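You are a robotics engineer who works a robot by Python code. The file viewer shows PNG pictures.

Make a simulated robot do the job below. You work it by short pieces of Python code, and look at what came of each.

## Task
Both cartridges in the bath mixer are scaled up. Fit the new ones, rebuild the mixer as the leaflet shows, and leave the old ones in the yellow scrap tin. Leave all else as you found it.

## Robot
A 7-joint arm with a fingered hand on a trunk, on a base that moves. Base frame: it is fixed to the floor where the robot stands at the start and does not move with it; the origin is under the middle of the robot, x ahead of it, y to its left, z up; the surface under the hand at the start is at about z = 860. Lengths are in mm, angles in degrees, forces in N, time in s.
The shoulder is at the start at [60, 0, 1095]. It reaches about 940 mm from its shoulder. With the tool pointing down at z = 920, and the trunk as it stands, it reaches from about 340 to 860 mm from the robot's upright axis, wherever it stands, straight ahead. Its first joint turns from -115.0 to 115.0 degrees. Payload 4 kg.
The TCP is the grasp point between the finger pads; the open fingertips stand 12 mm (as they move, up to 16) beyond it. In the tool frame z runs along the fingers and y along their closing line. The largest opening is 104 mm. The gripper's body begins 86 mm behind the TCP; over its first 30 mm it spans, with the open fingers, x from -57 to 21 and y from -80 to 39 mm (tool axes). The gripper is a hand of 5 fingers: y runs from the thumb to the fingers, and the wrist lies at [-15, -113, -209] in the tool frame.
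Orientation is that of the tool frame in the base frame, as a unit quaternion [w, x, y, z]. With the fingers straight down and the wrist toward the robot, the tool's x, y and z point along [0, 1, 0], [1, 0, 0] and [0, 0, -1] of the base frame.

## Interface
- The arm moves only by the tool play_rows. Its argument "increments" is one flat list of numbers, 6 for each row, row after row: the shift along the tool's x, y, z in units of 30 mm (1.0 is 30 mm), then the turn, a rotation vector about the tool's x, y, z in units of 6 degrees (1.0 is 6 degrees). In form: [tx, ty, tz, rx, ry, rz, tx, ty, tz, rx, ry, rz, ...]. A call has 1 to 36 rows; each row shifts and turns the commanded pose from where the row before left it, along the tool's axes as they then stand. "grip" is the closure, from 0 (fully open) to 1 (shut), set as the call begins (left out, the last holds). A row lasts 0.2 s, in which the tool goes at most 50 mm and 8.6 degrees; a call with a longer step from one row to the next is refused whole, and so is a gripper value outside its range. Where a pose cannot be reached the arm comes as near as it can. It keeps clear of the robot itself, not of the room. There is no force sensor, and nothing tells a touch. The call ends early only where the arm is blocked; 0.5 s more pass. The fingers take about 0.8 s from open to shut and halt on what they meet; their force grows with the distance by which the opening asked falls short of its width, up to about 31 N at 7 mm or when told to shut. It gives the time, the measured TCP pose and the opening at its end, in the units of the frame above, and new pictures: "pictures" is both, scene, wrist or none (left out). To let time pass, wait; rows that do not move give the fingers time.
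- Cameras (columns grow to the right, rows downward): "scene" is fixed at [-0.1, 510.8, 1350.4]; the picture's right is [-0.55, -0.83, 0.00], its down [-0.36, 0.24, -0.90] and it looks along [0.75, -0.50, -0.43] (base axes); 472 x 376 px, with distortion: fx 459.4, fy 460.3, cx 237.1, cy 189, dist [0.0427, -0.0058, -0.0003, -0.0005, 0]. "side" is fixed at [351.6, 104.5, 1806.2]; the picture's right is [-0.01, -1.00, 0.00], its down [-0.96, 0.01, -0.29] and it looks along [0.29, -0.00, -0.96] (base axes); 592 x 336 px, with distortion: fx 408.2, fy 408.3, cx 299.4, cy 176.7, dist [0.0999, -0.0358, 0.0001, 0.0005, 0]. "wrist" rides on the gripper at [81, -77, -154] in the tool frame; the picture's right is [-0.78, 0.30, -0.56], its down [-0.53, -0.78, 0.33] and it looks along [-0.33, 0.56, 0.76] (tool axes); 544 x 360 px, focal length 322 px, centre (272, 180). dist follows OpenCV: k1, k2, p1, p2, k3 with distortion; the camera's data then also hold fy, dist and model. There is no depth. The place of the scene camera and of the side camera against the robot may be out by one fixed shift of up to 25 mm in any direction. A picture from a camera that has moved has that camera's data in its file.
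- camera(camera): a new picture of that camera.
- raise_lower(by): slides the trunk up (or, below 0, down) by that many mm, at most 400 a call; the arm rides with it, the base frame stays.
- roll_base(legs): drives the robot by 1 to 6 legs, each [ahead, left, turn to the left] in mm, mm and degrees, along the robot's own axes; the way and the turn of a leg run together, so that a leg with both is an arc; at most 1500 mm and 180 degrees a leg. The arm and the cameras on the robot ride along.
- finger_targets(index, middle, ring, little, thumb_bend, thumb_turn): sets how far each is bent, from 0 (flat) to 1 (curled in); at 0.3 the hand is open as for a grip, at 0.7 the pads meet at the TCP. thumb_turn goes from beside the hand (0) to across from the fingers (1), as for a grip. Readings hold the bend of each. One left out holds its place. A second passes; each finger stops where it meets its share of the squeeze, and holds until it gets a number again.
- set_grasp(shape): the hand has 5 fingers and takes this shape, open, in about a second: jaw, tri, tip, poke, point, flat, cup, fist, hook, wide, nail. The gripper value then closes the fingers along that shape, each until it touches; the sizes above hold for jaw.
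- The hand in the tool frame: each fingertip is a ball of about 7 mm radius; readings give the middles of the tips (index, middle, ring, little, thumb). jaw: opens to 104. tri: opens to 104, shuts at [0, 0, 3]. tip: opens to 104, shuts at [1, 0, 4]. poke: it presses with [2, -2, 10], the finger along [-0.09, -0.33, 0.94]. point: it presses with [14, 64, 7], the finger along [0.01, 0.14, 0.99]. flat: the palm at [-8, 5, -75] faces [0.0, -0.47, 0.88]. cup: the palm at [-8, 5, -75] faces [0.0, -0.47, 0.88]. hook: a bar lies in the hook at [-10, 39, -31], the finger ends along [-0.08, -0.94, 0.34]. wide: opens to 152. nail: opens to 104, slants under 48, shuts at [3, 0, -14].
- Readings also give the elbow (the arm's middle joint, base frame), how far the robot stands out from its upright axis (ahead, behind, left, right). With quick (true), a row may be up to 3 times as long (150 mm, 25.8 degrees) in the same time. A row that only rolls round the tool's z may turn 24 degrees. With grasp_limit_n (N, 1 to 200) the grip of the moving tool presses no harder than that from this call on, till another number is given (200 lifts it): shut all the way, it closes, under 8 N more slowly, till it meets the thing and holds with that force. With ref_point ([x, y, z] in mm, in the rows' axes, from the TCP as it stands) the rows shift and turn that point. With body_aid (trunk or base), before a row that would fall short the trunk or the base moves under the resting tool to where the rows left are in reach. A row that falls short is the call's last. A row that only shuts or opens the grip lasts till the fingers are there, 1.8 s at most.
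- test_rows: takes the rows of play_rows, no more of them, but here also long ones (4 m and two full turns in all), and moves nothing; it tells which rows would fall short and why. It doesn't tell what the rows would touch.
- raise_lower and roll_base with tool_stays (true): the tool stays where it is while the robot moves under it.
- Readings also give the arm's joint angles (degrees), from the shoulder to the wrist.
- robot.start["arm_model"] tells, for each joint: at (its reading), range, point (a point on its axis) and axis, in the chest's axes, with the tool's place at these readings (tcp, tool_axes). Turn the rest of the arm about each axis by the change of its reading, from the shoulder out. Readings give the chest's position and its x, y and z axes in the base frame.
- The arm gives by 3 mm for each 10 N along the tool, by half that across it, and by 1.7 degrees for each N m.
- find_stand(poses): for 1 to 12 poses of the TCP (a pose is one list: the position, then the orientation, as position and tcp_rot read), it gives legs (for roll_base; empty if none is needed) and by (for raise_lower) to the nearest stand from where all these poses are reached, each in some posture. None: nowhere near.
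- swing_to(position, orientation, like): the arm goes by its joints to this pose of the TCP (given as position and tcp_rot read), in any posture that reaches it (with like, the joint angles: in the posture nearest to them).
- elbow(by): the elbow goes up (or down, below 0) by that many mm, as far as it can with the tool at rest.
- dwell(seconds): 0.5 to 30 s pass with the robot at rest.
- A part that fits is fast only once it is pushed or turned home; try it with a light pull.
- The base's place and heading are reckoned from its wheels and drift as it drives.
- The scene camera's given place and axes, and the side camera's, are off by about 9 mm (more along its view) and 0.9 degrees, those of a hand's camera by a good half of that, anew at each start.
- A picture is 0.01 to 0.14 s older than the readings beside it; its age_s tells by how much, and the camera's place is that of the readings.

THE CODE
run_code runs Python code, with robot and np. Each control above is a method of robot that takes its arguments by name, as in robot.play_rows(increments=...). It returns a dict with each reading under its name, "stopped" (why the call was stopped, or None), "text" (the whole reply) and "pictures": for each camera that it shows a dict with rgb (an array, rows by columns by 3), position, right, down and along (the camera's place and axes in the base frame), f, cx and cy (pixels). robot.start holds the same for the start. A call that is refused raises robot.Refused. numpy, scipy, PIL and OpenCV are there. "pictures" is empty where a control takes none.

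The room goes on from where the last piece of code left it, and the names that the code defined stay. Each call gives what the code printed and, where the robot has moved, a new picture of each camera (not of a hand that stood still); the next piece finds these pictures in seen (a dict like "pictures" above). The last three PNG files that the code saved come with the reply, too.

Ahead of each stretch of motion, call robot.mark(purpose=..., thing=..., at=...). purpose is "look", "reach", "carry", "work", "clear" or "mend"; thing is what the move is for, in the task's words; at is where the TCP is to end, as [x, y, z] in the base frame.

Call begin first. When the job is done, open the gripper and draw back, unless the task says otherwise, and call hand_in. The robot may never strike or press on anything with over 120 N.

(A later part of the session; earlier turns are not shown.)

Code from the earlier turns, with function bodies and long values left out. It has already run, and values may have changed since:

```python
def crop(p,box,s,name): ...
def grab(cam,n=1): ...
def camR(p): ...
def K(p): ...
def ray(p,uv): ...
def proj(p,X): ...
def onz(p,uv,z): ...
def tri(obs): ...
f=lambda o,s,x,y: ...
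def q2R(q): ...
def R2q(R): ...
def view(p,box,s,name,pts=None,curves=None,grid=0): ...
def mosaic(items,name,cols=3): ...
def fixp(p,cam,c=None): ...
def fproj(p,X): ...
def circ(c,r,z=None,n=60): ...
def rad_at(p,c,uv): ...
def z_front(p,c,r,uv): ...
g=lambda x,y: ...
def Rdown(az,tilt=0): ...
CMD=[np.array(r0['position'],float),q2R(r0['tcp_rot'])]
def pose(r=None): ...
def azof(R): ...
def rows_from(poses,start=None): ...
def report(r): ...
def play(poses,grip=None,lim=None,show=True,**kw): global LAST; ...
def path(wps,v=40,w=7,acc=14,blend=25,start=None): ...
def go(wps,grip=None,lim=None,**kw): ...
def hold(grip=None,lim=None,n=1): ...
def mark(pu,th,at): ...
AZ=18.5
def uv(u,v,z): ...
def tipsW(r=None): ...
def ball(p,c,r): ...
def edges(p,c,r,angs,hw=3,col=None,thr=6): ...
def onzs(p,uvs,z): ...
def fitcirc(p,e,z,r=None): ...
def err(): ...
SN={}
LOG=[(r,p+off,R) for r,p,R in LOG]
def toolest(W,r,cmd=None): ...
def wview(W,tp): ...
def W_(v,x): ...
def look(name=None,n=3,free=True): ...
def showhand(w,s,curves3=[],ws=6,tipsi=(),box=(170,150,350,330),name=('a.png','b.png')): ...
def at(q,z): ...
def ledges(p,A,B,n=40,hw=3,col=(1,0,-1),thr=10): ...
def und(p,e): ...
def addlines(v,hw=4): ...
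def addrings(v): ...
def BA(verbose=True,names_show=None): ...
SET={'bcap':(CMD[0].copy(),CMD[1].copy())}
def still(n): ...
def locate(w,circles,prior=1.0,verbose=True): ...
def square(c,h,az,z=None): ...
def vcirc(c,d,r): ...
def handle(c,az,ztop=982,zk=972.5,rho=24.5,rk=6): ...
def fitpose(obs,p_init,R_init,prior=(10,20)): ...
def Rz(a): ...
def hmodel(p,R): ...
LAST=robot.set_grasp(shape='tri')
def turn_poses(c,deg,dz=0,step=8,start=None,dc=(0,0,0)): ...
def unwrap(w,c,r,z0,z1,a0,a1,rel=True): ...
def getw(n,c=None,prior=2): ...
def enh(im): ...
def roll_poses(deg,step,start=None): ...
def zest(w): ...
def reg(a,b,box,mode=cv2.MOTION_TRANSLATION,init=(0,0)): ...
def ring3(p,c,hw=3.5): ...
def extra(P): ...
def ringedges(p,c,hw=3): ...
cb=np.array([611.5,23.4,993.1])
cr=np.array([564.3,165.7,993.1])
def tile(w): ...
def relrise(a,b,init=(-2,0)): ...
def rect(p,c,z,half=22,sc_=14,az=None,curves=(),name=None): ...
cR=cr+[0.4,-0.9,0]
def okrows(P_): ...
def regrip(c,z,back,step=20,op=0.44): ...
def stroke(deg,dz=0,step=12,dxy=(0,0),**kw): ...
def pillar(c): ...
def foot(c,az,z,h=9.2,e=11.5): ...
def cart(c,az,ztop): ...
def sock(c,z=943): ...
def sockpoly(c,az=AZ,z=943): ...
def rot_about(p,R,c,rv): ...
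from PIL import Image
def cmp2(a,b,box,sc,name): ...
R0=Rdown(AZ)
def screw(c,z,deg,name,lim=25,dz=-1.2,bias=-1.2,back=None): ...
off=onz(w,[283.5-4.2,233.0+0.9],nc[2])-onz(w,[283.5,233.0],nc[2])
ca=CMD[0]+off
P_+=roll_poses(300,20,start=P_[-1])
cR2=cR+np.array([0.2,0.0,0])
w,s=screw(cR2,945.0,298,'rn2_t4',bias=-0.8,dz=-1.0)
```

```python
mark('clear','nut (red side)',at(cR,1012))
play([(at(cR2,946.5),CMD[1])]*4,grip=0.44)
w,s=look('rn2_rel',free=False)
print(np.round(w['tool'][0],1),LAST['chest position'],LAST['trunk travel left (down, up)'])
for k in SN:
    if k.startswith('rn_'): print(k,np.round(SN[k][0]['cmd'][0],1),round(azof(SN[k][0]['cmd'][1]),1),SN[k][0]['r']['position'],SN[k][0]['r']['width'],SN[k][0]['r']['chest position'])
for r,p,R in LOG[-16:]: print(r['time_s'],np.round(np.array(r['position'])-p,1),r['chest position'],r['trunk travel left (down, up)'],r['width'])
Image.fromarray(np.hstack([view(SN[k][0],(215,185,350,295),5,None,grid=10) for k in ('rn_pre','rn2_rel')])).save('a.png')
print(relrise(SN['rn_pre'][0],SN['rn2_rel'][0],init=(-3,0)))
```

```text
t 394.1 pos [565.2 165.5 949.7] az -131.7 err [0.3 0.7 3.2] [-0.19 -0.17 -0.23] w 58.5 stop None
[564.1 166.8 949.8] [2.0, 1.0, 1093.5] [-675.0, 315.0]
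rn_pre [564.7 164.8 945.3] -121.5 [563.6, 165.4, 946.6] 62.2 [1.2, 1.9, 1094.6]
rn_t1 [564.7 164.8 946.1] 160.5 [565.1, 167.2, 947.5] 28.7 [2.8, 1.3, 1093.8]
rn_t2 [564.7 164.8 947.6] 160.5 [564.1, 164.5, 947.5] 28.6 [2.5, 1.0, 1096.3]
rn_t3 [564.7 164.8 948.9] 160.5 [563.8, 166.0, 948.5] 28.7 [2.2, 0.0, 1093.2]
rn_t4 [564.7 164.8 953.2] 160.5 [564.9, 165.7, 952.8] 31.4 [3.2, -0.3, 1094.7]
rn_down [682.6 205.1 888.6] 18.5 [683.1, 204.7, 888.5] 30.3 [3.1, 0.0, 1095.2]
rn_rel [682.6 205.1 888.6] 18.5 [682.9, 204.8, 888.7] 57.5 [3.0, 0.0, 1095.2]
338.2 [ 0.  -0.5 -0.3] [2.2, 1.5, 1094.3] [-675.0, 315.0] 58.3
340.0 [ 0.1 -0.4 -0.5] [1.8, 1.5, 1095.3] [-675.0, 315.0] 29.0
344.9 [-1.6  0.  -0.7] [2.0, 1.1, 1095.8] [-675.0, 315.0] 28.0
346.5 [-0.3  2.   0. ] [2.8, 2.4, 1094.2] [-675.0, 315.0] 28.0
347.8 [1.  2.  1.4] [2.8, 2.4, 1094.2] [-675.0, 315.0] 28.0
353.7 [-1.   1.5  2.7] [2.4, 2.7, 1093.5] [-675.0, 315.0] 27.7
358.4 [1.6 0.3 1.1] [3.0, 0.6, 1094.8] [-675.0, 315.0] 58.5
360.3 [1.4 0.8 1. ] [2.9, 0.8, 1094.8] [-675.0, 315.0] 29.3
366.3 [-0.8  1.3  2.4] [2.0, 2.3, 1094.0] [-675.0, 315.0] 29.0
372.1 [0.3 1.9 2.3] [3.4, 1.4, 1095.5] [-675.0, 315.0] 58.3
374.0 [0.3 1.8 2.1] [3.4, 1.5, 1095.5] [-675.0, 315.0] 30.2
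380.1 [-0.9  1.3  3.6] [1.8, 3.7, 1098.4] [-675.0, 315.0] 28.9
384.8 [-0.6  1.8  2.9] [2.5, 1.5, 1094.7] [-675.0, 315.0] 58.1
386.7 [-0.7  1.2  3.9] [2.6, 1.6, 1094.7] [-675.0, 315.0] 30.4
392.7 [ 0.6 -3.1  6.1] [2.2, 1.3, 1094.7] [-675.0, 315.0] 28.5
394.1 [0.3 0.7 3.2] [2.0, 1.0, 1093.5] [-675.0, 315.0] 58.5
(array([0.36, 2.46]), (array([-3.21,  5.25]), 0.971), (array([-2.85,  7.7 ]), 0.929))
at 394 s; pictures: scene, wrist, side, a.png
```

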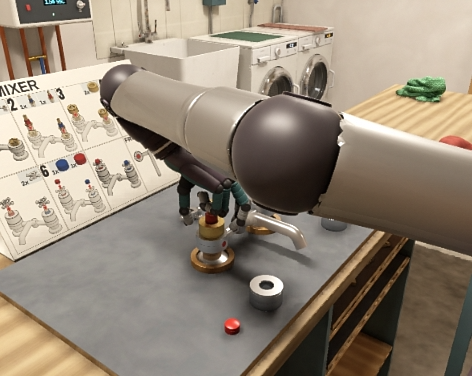

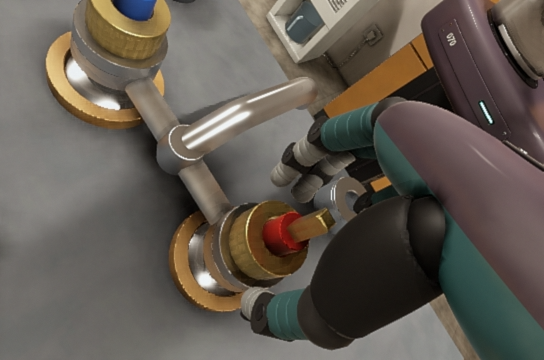

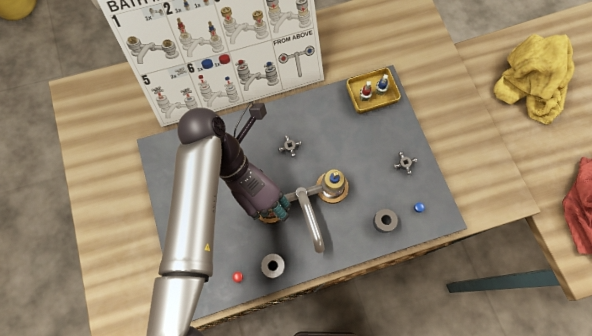

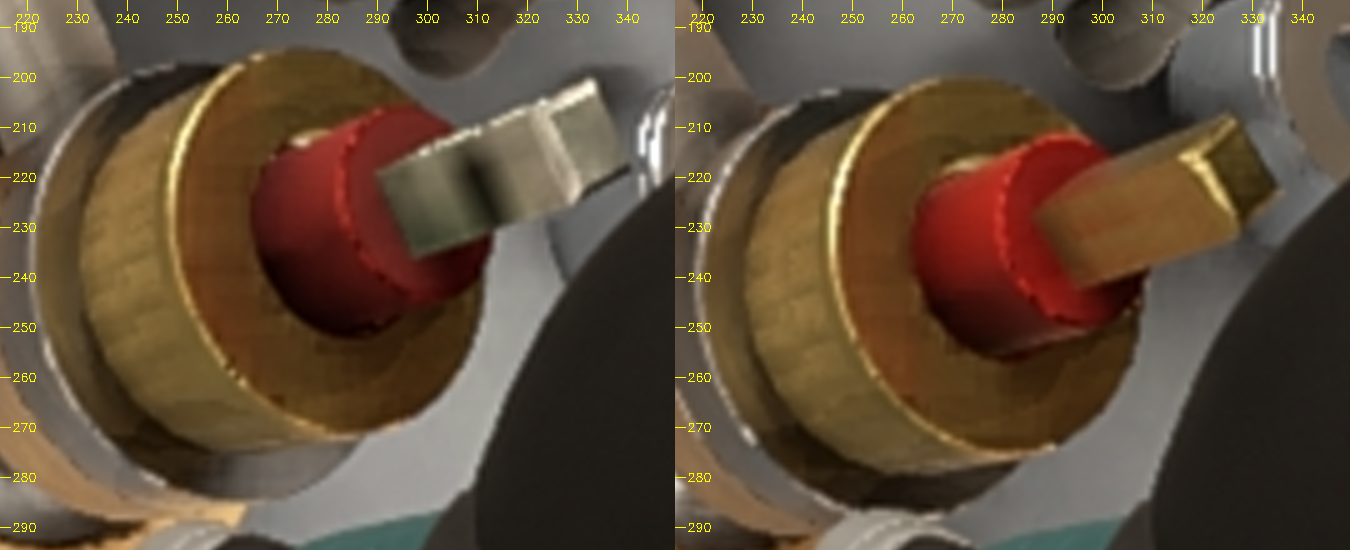

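```python
for k in ['bn_grip','bn_up1','bn_t1','bn_t2','bn_t3','bn_g2','bn_t4','bn2_t4','bn2_t5_g','bn2_t5','rn_t1','rn2_t3','rn2_t4_g','rn2_t4']:
    r=SN[k][0]['r']; T=np.array(r['fingertips']); print(k,T[0],T[1],T[4],r['width'])
from scipy.ndimage import map_coordinates
import matplotlib
matplotlib.use('Agg'); import matplotlib.pyplot as plt
def unwrap(k,c):
    w=fixp(SN[k][0],'wrist'); cam=np.array(w['position']); d=cam-at(c,cam[2]); a0=np.arctan2(d[1],d[0])
    return w,a0
def ov(k,c,zt=949.6):
    w,a0=unwrap(k,c)
    return view(w,(210,180,350,300),5,None,curves=[fproj(w,x) for x in (circ(c,25.5,928.5),circ(c,20.8,zt),circ(c,9.8,963.5))],grid=10)
Image.fromarray(np.hstack([view(SN[k][0],(215,185,350,295),5,None,grid=10) for k in ('bn_pre','bn2_rel')])).save('a.png')
```

```text
bn_grip [ 9.1 22.8  4.3] [-8.8 23.3  4.2] [ -0.1 -26.4   2.6] 32.3
bn_up1 [ 9.2 22.5  3. ] [-8.8 23.3  4.2] [ -0.1 -26.4   2.6] 31.7
bn_t1 [10.1 21.9  4.3] [-9.2 21.9  3.8] [ -0.9 -24.9   3.8] 26.5
bn_t2 [ 7.7 22.   4.4] [-10.5  22.8   4.4] [  0.4 -24.6   3.3] 25.6
bn_t3 [ 7.7 22.   4.4] [-10.5  22.8   4.4] [ -0.6 -24.7   3.3] 25.3
bn_g2 [ 9.3 23.2  4. ] [-8.4 22.4  3.6] [ -0.2 -25.4   3. ] 29.7
bn_t4 [ 9.3 23.2  4. ] [-8.4 22.4  3.6] [  1.5 -25.2   2.4] 28.5
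bn2_t4 [ 9.2 21.8  3.7] [-9.2 23.5  4. ] [  1.  -26.2   3.3] 29.3
bn2_t5_g [ 9.  22.4  3.8] [-8.7 24.2  3.2] [  0.4 -24.2   2.6] 31.7
bn2_t5 [ 9.2 22.9  3.6] [-8.6 20.3  2.4] [ -6.1 -23.5   1.7] 27.3
rn_t1 [ 9.3 22.7  4.9] [-10.   20.7   3.2] [ -1.1 -25.    3. ] 28.7
rn2_t3 [ 9.8 22.4  4.8] [-9.5 23.2  4.4] [ -0.8 -26.6   3.1] 28.9
rn2_t4_g [ 8.8 23.3  3.7] [-8.4 23.6  3.7] [  0.4 -26.6   2.8] 30.4
rn2_t4 [ 9.2 19.9  4.7] [-8.7 25.2  4. ] [ -4.9 -24.9   1.7] 28.5
Traceback (most recent call last):
  File "code98", line 4, in <module>
    import matplotlib
ModuleNotFoundError: No module named 'matplotlib'
at 394 s; pictures: none, as the robot has not moved
```

```python
Image.fromarray(np.hstack([view(SN[k][0],(215,185,350,295),5,None,grid=10) for k in ('bn_pre','bn2_rel')])).save('a.png')
print(SN['bn_pre'][0]['tool'][0],SN['bn2_rel'][0]['tool'][0])
q=np.ravel(fproj(s,np.array([at(cb,955)]))).astype(int)
cmp2(SN['bs_rel'][1],SN['rn2_hover'][1],(q[0]-25,q[1]-25,q[0]+25,q[1]+30),12,'b.png')
for k in ['bs_pre','bs_grip','bs_up1','bs_down','bs_rel','rs_pre','rs_grip','rs_down','rs_rel']:
    print(k,np.round(SN[k][0]['cmd'][0],1),round(azof(SN[k][0]['cmd'][1]),1),np.round(SN[k][0]['tool'][0],1),SN[k][0]['r']['width'])
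Image.fromarray(np.vstack([np.hstack([view(SN[k][0],(190,160,360,320),3.5,None,grid=10) for k in ks]) for ks in (('rs_grip','rs_down'),('rs_rel','bs_rel'))])).save('c.png')
```

```text
[611.91  22.63 944.37] [608.58  24.83 945.02]
bs_pre [611.5  22.5 946. ] 18.5 [611.   22.8 946. ] 73.1
bs_grip [611.5  22.5 946. ] 18.5 [611.2  22.6 945.7] 41.1
bs_up1 [611.5  22.5 958. ] 18.5 [611.4  23.1 957.2] 40.9
bs_down [534.3 -92.4 889.5] 18.5 [533.7 -92.7 889.7] 40.9
bs_rel [534.3 -92.4 889.5] 18.5 [534.2 -92.7 888.7] 66.9
rs_pre [565.1 166.  946. ] 18.5 [563.7 166.4 945.7] 70.7
rs_grip [565.4 164.8 946. ] 18.5 [565.3 164.7 945.5] 42.1
rs_down [436.  154.2 889.5] 18.5 [435.  154.5 889.8] 39.6
rs_rel [436.  154.2 889.5] 18.5 [435.6 153.7 888.8] 66.9
at 394 s; pictures: a.png, b.png, c.png
```

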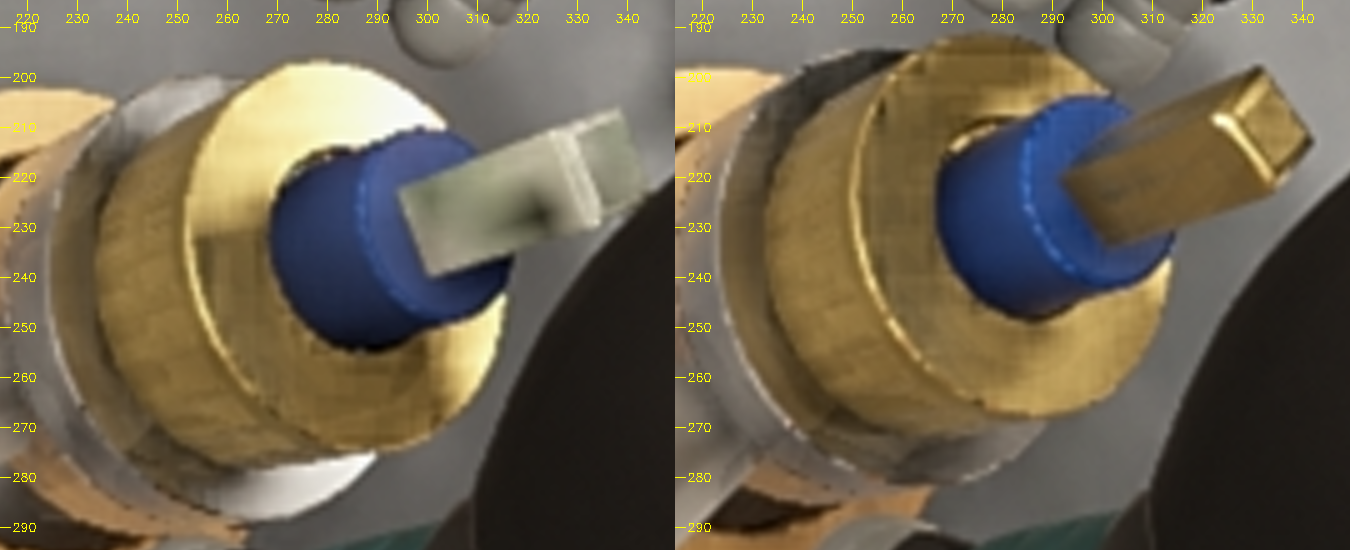

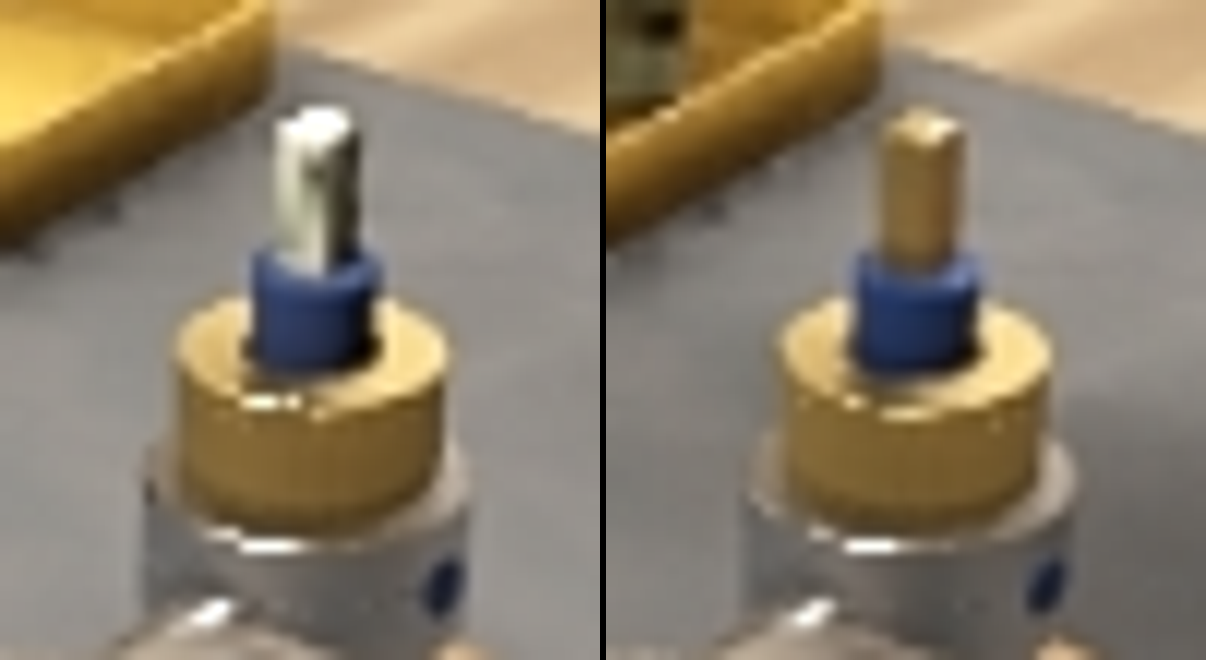

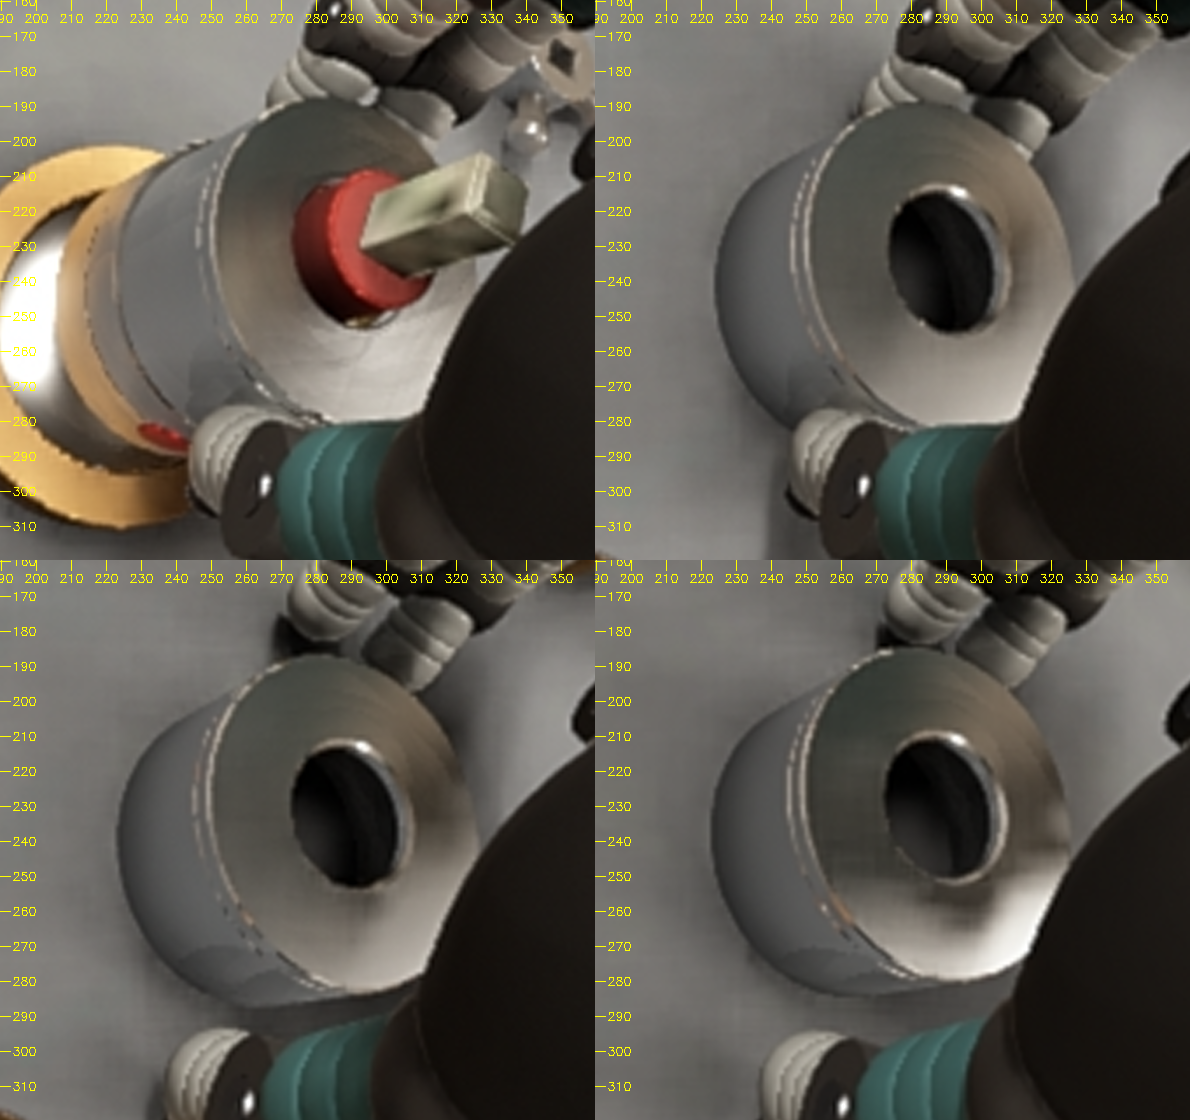

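```python
CMD[0]=CMD[0]+[0,0,3.4]
ps=SET['rshroud'][0].copy()
mark('reach','sleeve (red side)',at(ps,918))
P_=path([(at(CMD[0],1008),Rdown(-85),22),(at(ps,1008),Rdown(-5)),(at(ps,918),R0)],blend=20,w=8.3)
print(len(P_)); okrows(P_); play(P_,grip=0.34)
print(LAST['elbow'],LAST['joint angles'])
w,s=look('rs2_pre',free=False)
print(np.round(w['tool'][0],1))
rect(w,ps,898.7,half=32,sc_=12,name='c.png',curves=[circ(ps,25,898.7),circ(ps,10.5,898.7)]);
```

```text
20
t 399.2 pos [435.  155.9 918.9] az 18.4 err [-1.    1.71  0.9 ] [-0.09  0.07 -0.11] w 66.1 stop None
[154.0, 47.4, 1427.0] [-26.0, 17.9, -5.5, 130.6, 1.7, -5.3, 1.4]
[434.8 155.1 919.4]
at 399 s; pictures: scene, wrist, side, c.png
```

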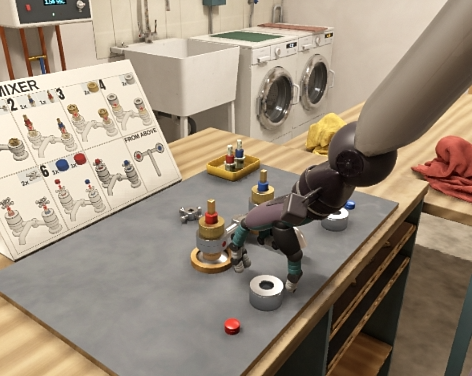

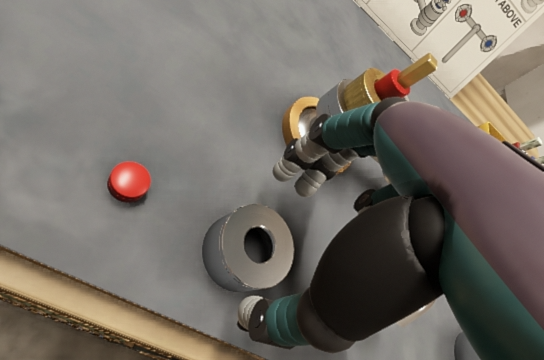

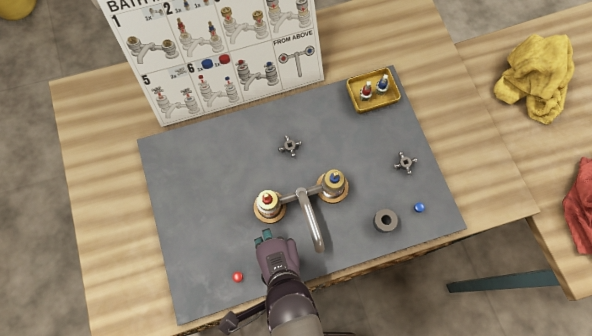

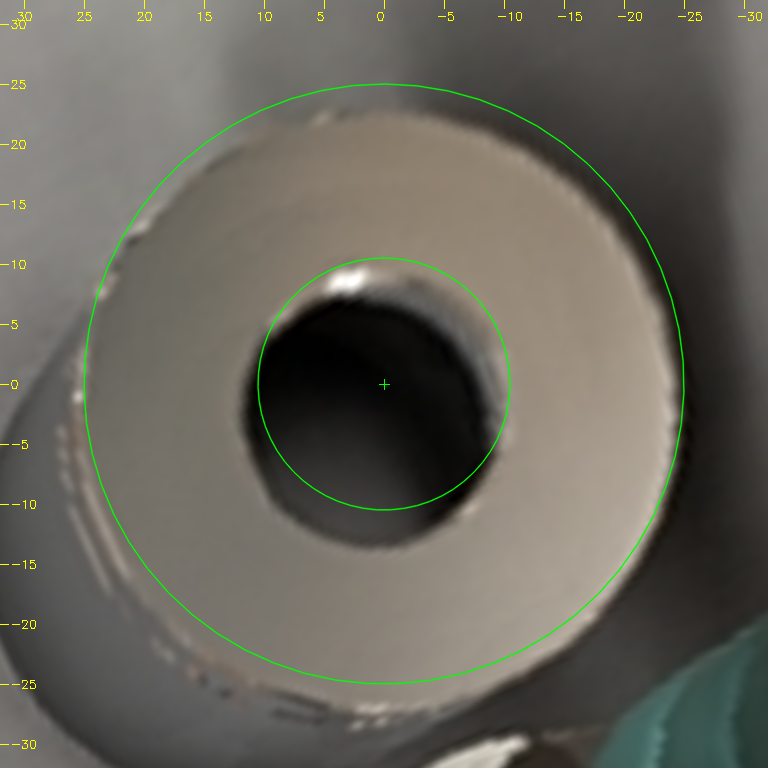

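```python
CMD[0]=CMD[0]+[-0.5,0.7,1.5]
ps=np.array([434.4,153.8,0])
mark('reach','sleeve (red side)',at(ps,889.6))
go([(at(ps,889.6),R0,14)])
hold(grip=1,lim=15)
w,s=look('rs2_grip',free=False)
print(LAST['width'],LAST['fingertips'])
cmp2(SN['rs_down'][0],w,(200,160,360,320),4,'c.png')
assert 37<LAST['width']<45
mark('carry','sleeve (red side)',at(cR,1010))
P_=path([(at(ps,905),R0,12),(at(ps,1015),R0),(at(cR,1015),R0),(at(cR,1010),R0,8)],w=8,blend=14)
okrows(P_); play(P_)
w,s=look('rs2_hover')
tp=w['tool'];print(np.round(tp[0],1),azof(tp[1]))
nc=tp[0]+[0,0,9.3]
showhand(w,s,[circ(nc,25,nc[2]),circ(nc,10.8,nc[2]),circ(nc,25,nc[2]-27),circ(nc,9.8,963.5),circ(nc,25.5,928.5),circ(nc,20.8,949.5)],box=(170,150,350,330),ws=6)
```

```text
t 400.3 pos [434.8 153.8 890.7] az 18.1 err [0.4 0.  1.1] [ 0.07  0.09 -0.36] w 66.1 stop None
t 402.4 pos [434.8 153.6 890.7] az 18.1 err [ 0.4 -0.2  1.1] [ 0.07  0.09 -0.36] w 41.1 stop None
41.1 [[9.2, 28.4, 4.2], [-8.9, 26.9, 4.0], [-23.9, -7.1, -61.8], [-36.0, -6.0, -67.4], [0.0, -30.0, 2.7]]
t 404.9 pos [ 561.2  166.2 1009.3] az 18.4 err [-3.5  1.4 -0.7] [ 0.04  0.25 -0.11] w 39.8 stop None
[ 562.7  165.4 1010. ] 18.370825087791175
at 405 s; pictures: scene, wrist, side, c.png, a.png, b.png
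```

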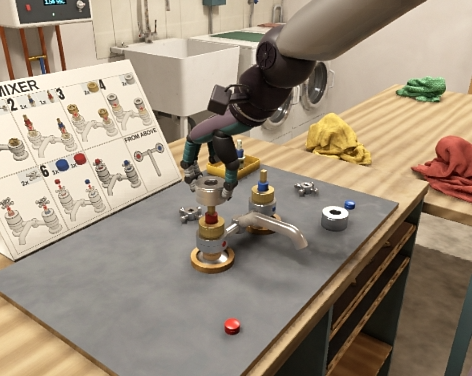

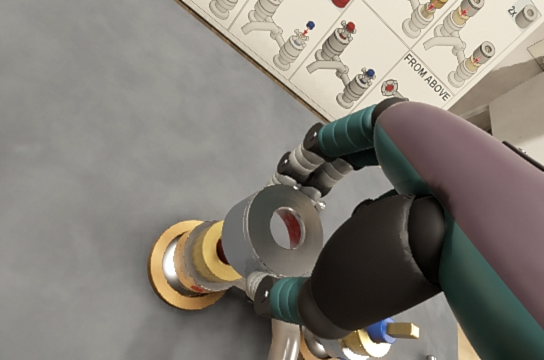

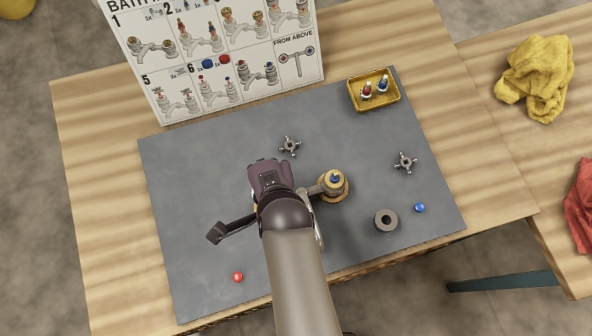

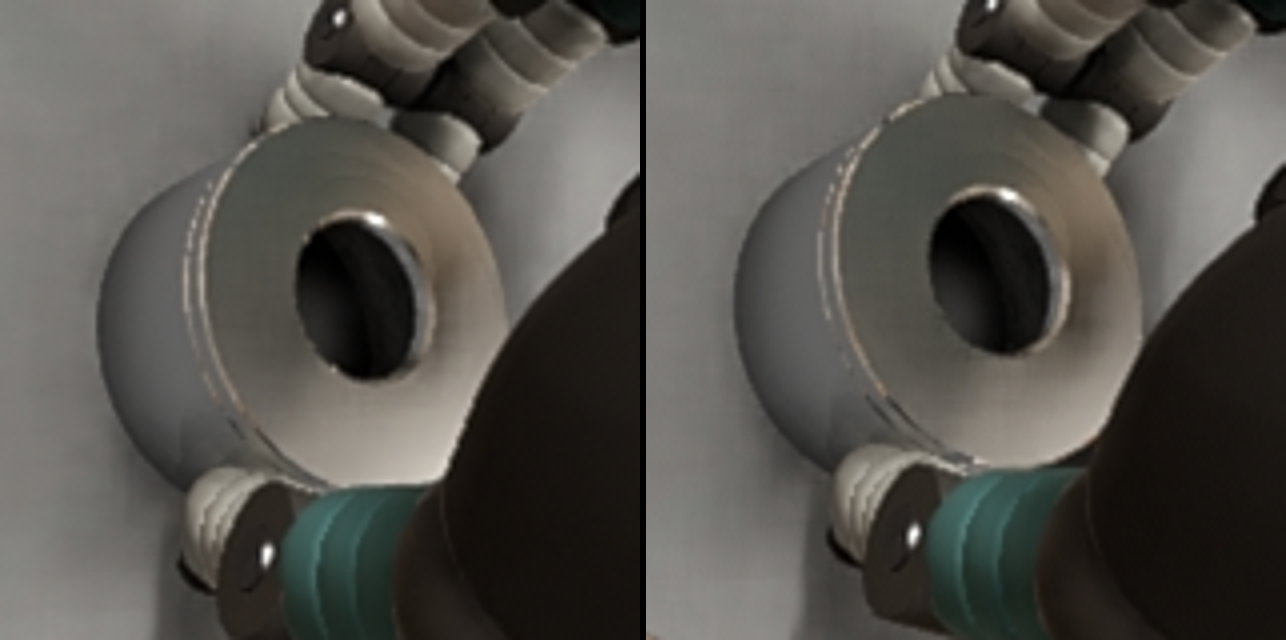

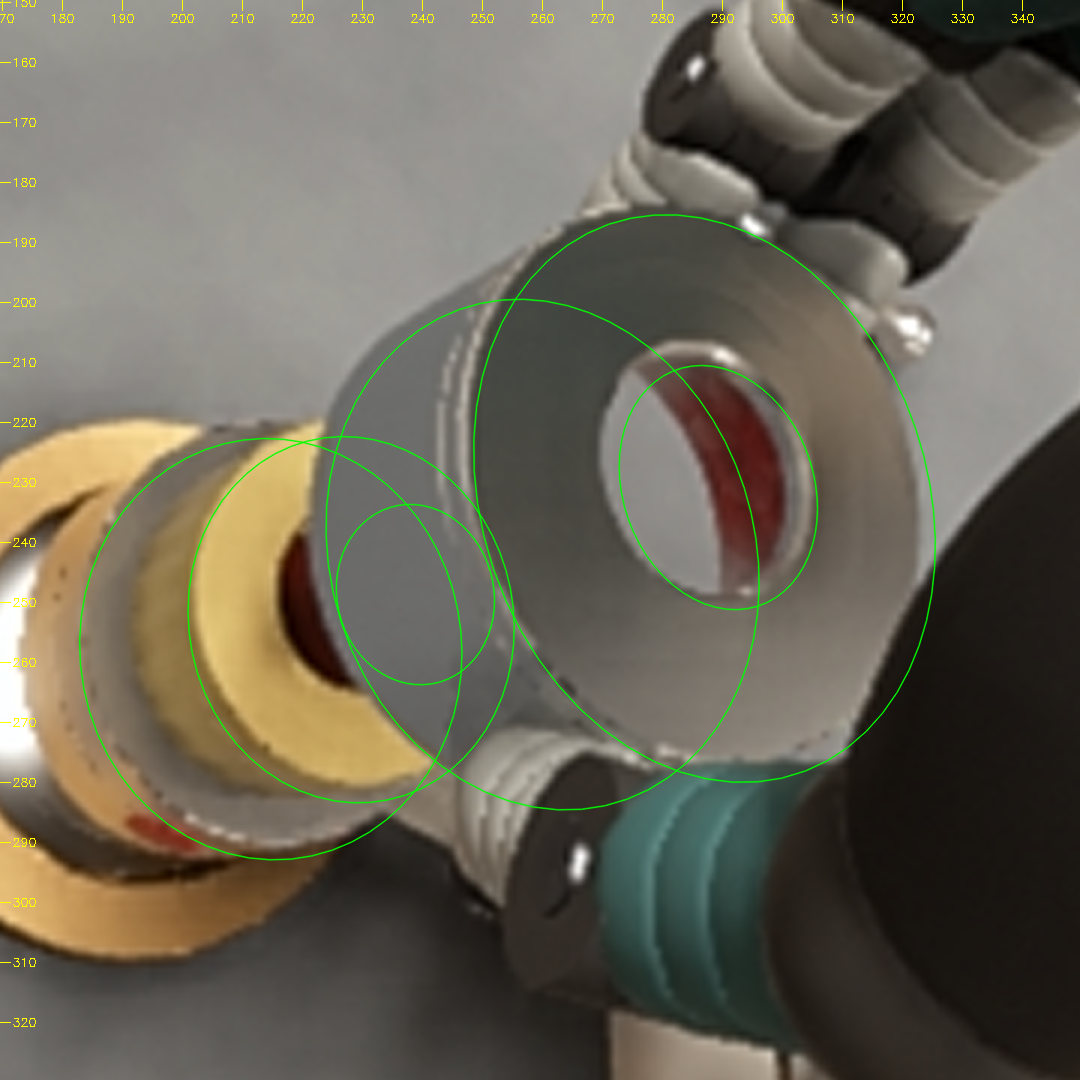

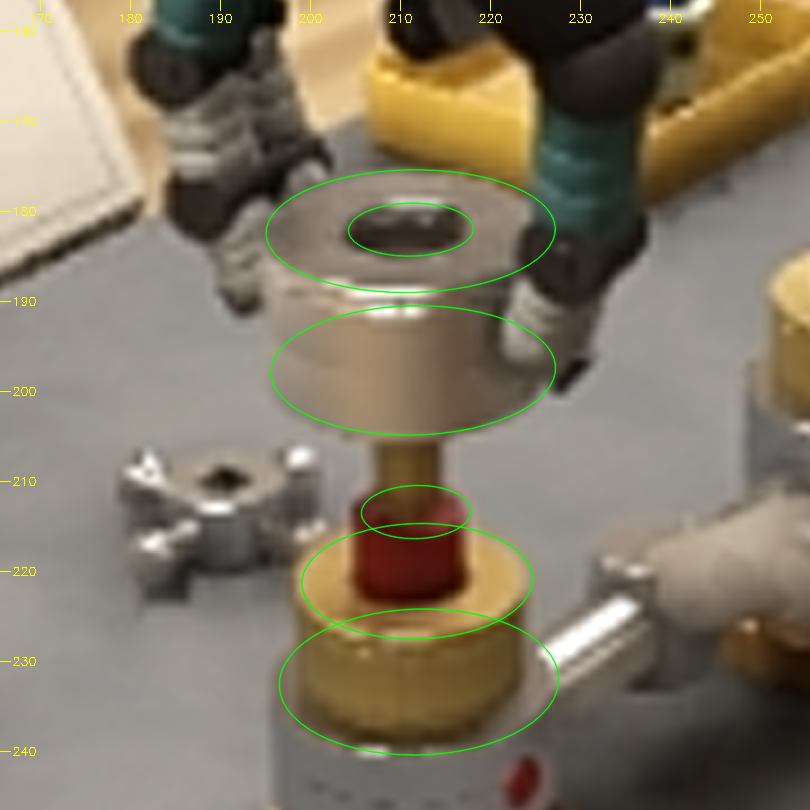

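```python
def pxoff(w,P,dpx,z=None):
    P=np.array(P,float); q=fproj(w,P[None])[0]; return at(onz(w,q+np.array(dpx),P[2] if z is None else z),0)-at(P,0)
off=pxoff(w,nc,(-2.3,-2.8),nc[2]-1.0); po=pxoff(w,at(nc,940),(1.0,-2.3)); d=po-off; print(off,po,d)
assert np.linalg.norm(d)<4
c1=CMD[0]+d
mark('carry','sleeve (red side)',at(c1,971))
go([(at(c1,1003),None,6),(at(c1,971),None,9)],blend=3)
w,s=look('rs2_in1')
tp=w['tool'];print(np.round(tp[0],1))
nc=tp[0]+[0,0,8.3]+off
showhand(w,s,[circ(nc,25,nc[2]),circ(nc,10.8,nc[2]),circ(nc,25,nc[2]-27),square(nc,4.5,AZ,987),circ(nc,25.5,928.5),circ(nc,20.8,929)],box=(180,170,340,310),ws=7)
```

```text
[0.81 1.58 0.  ] [1.75 0.54 0.  ] [ 0.94 -1.04  0.  ]
t 406.4 pos [564.4 164.2 970.6] az 18.1 err [-1.24  0.44 -0.4 ] [ 0.    0.   -0.36] w 39.8 stop None
[565.2 164.1 970.5]
at 406 s; pictures: scene, wrist, side, a.png, b.png
```

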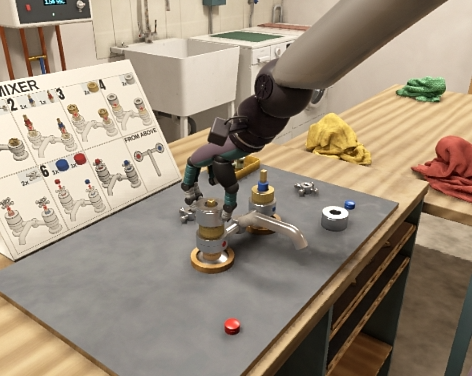

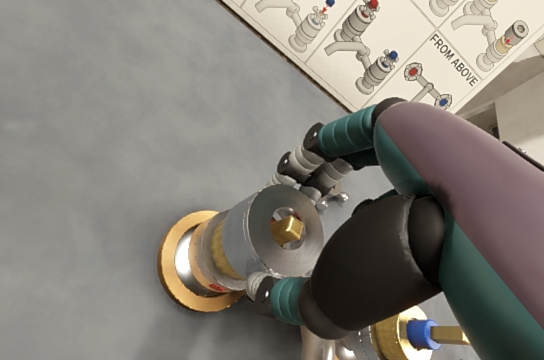

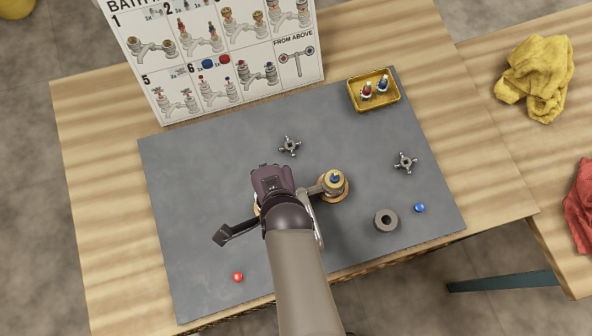

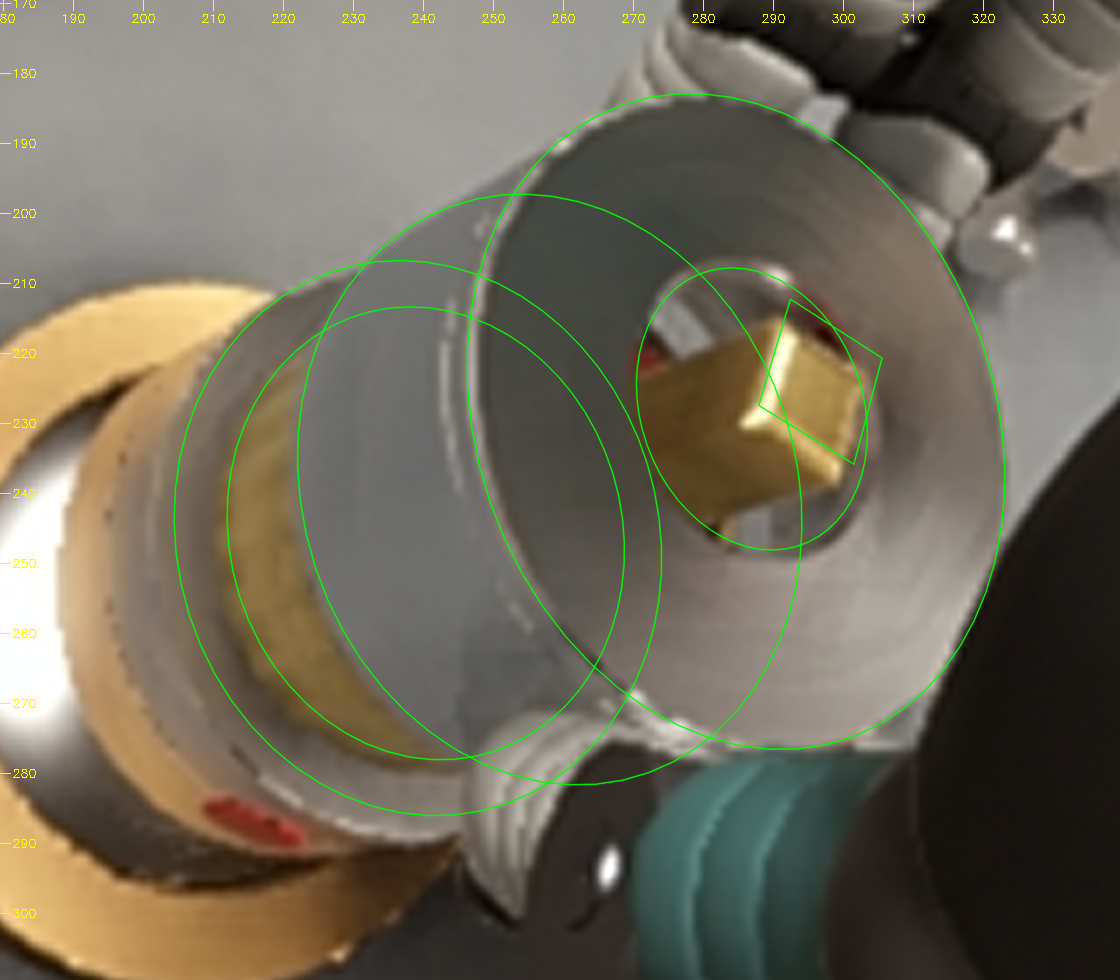

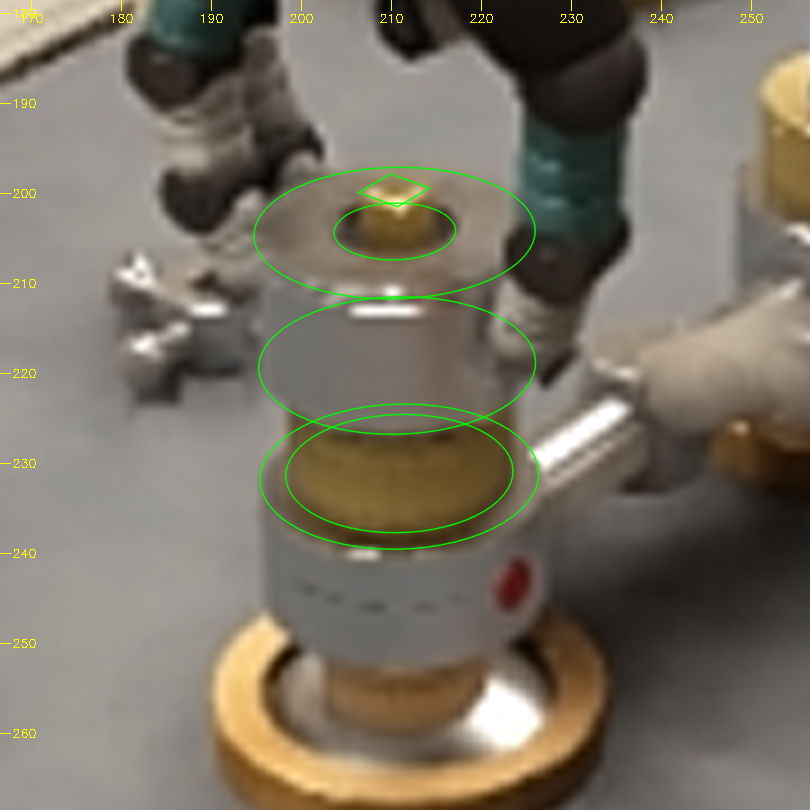

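```python
d=0.5*(pxoff(w,at(nc,987),(-2.5,2.8))+pxoff(w,at(nc,929),(-1.8,2.3))); print(d)
c1=CMD[0]+d*0.9
mark('carry','sleeve (red side)',at(c1,946.5))
go([(at(c1,969.5),None,2),(at(c1,951),None,4),(at(c1,944.5),None,2.5)],blend=1)
w,s=look('rs2_in2',free=False)
tp=w['tool'];print(np.round(tp[0],1))
cmp2(SN['rs_grip'][0],w,(190,160,360,320),4,'a.png')
q=np.ravel(fproj(s,np.array([at(cr,955)]))).astype(int)
cmp2(SN['rs_grip'][1],s,(q[0]-30,q[1]-30,q[0]+30,q[1]+35),10,'b.png')
```

```text
[-2.22  0.09  0.  ]
t 408.5 pos [563.7 163.  946.2] az 18.1 err [ 0.06 -0.84  1.7 ] [ 0.12 -0.23 -0.36] w 40.6 stop None
[564.6 164.  946.3]
at 408 s; pictures: scene, wrist, side, a.png, b.png
```

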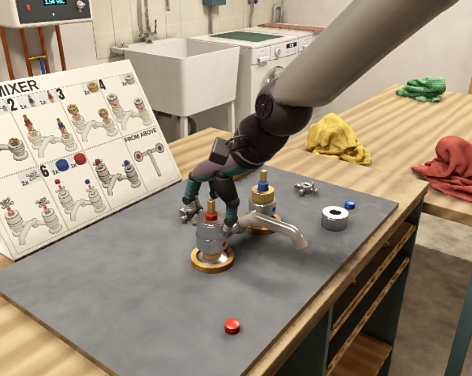

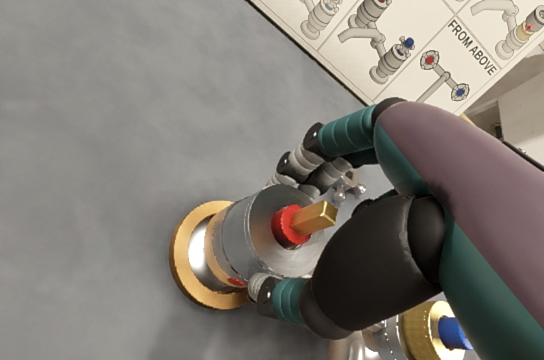

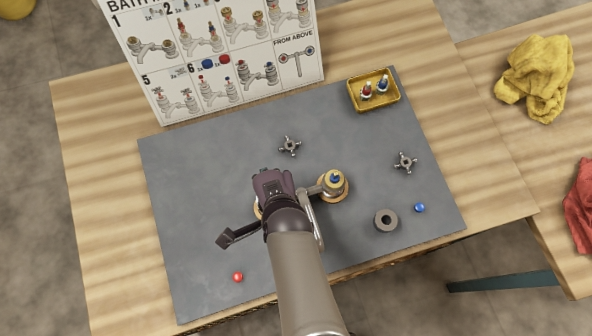

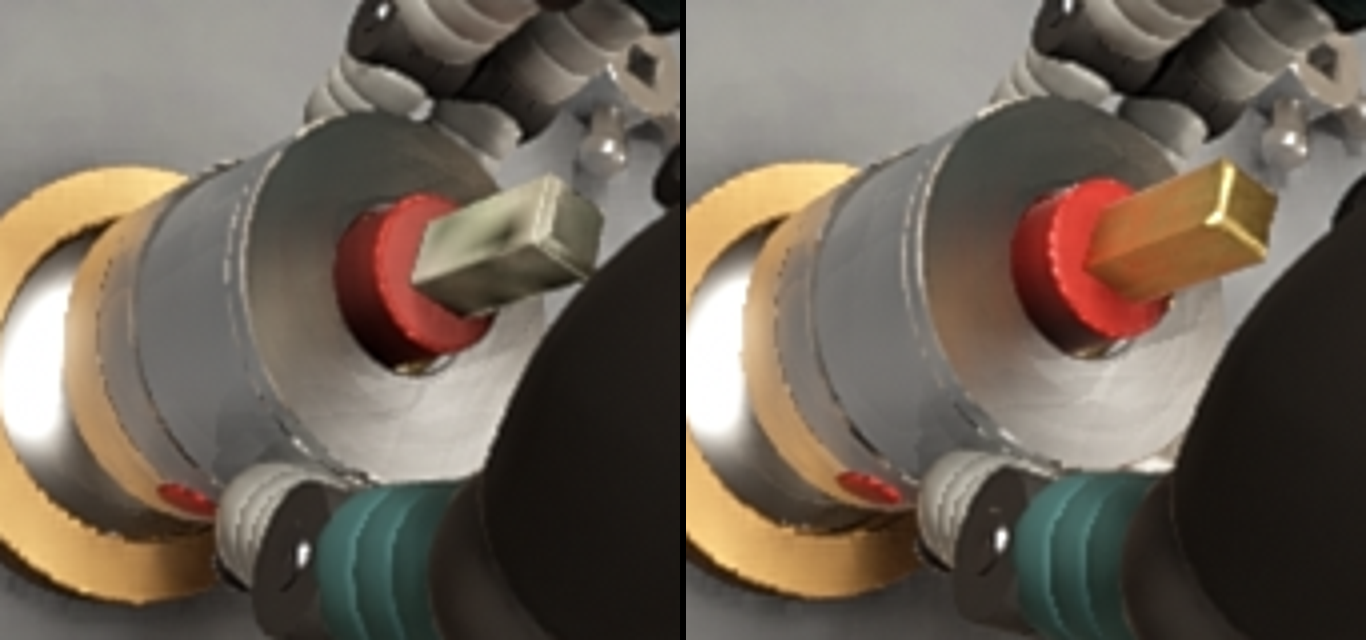

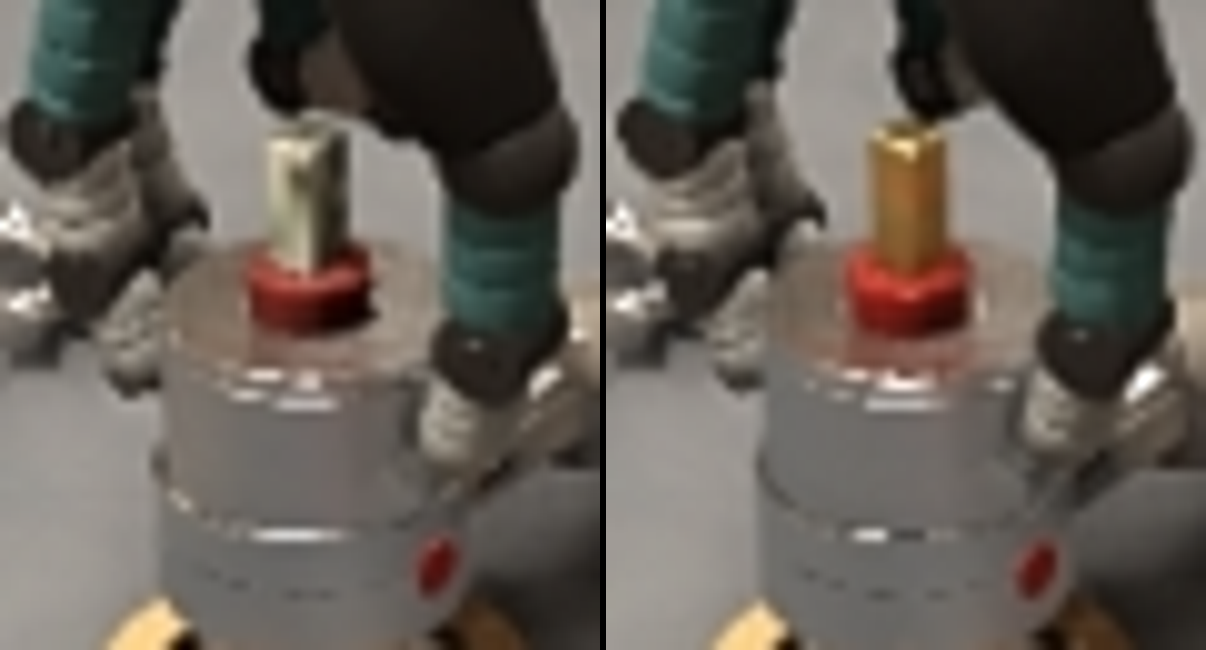

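```python
mark('clear','sleeve (red side)',at(CMD[0],1008))
play([(at(CMD[0],946.3),CMD[1])]*3,grip=0.34)
w,s=look('rs2_rel',free=False)
ps=SET['bshroud'][0].copy()
mark('reach','sleeve (blue side)',at(ps,918))
P_=path([(at(CMD[0],1010),R0,22),(at(ps,1010),R0),(at(ps,918),R0)],blend=18)
okrows(P_); play(P_)
w,s=look('bs2_pre')
print(np.round(w['tool'][0],1))
view(SN['rs2_rel'][0],(190,160,360,320),5,'b.png',grid=10)
rect(w,ps,898.7,half=32,sc_=12,name='c.png',curves=[circ(ps,25,898.7),circ(ps,10.5,898.7)]);
```

```text
t 409.6 pos [564.1 163.6 945. ] az 18.2 err [ 0.46 -0.24 -1.3 ] [ 0.    0.   -0.27] w 70.0 stop None
t 413.9 pos [534.  -93.  916.8] az 18.2 err [-0.31 -0.64 -1.2 ] [ 0.    0.   -0.27] w 69.9 stop None
[534.  -92.8 917.1]
at 414 s; pictures: scene, wrist, side, b.png, c.png
```

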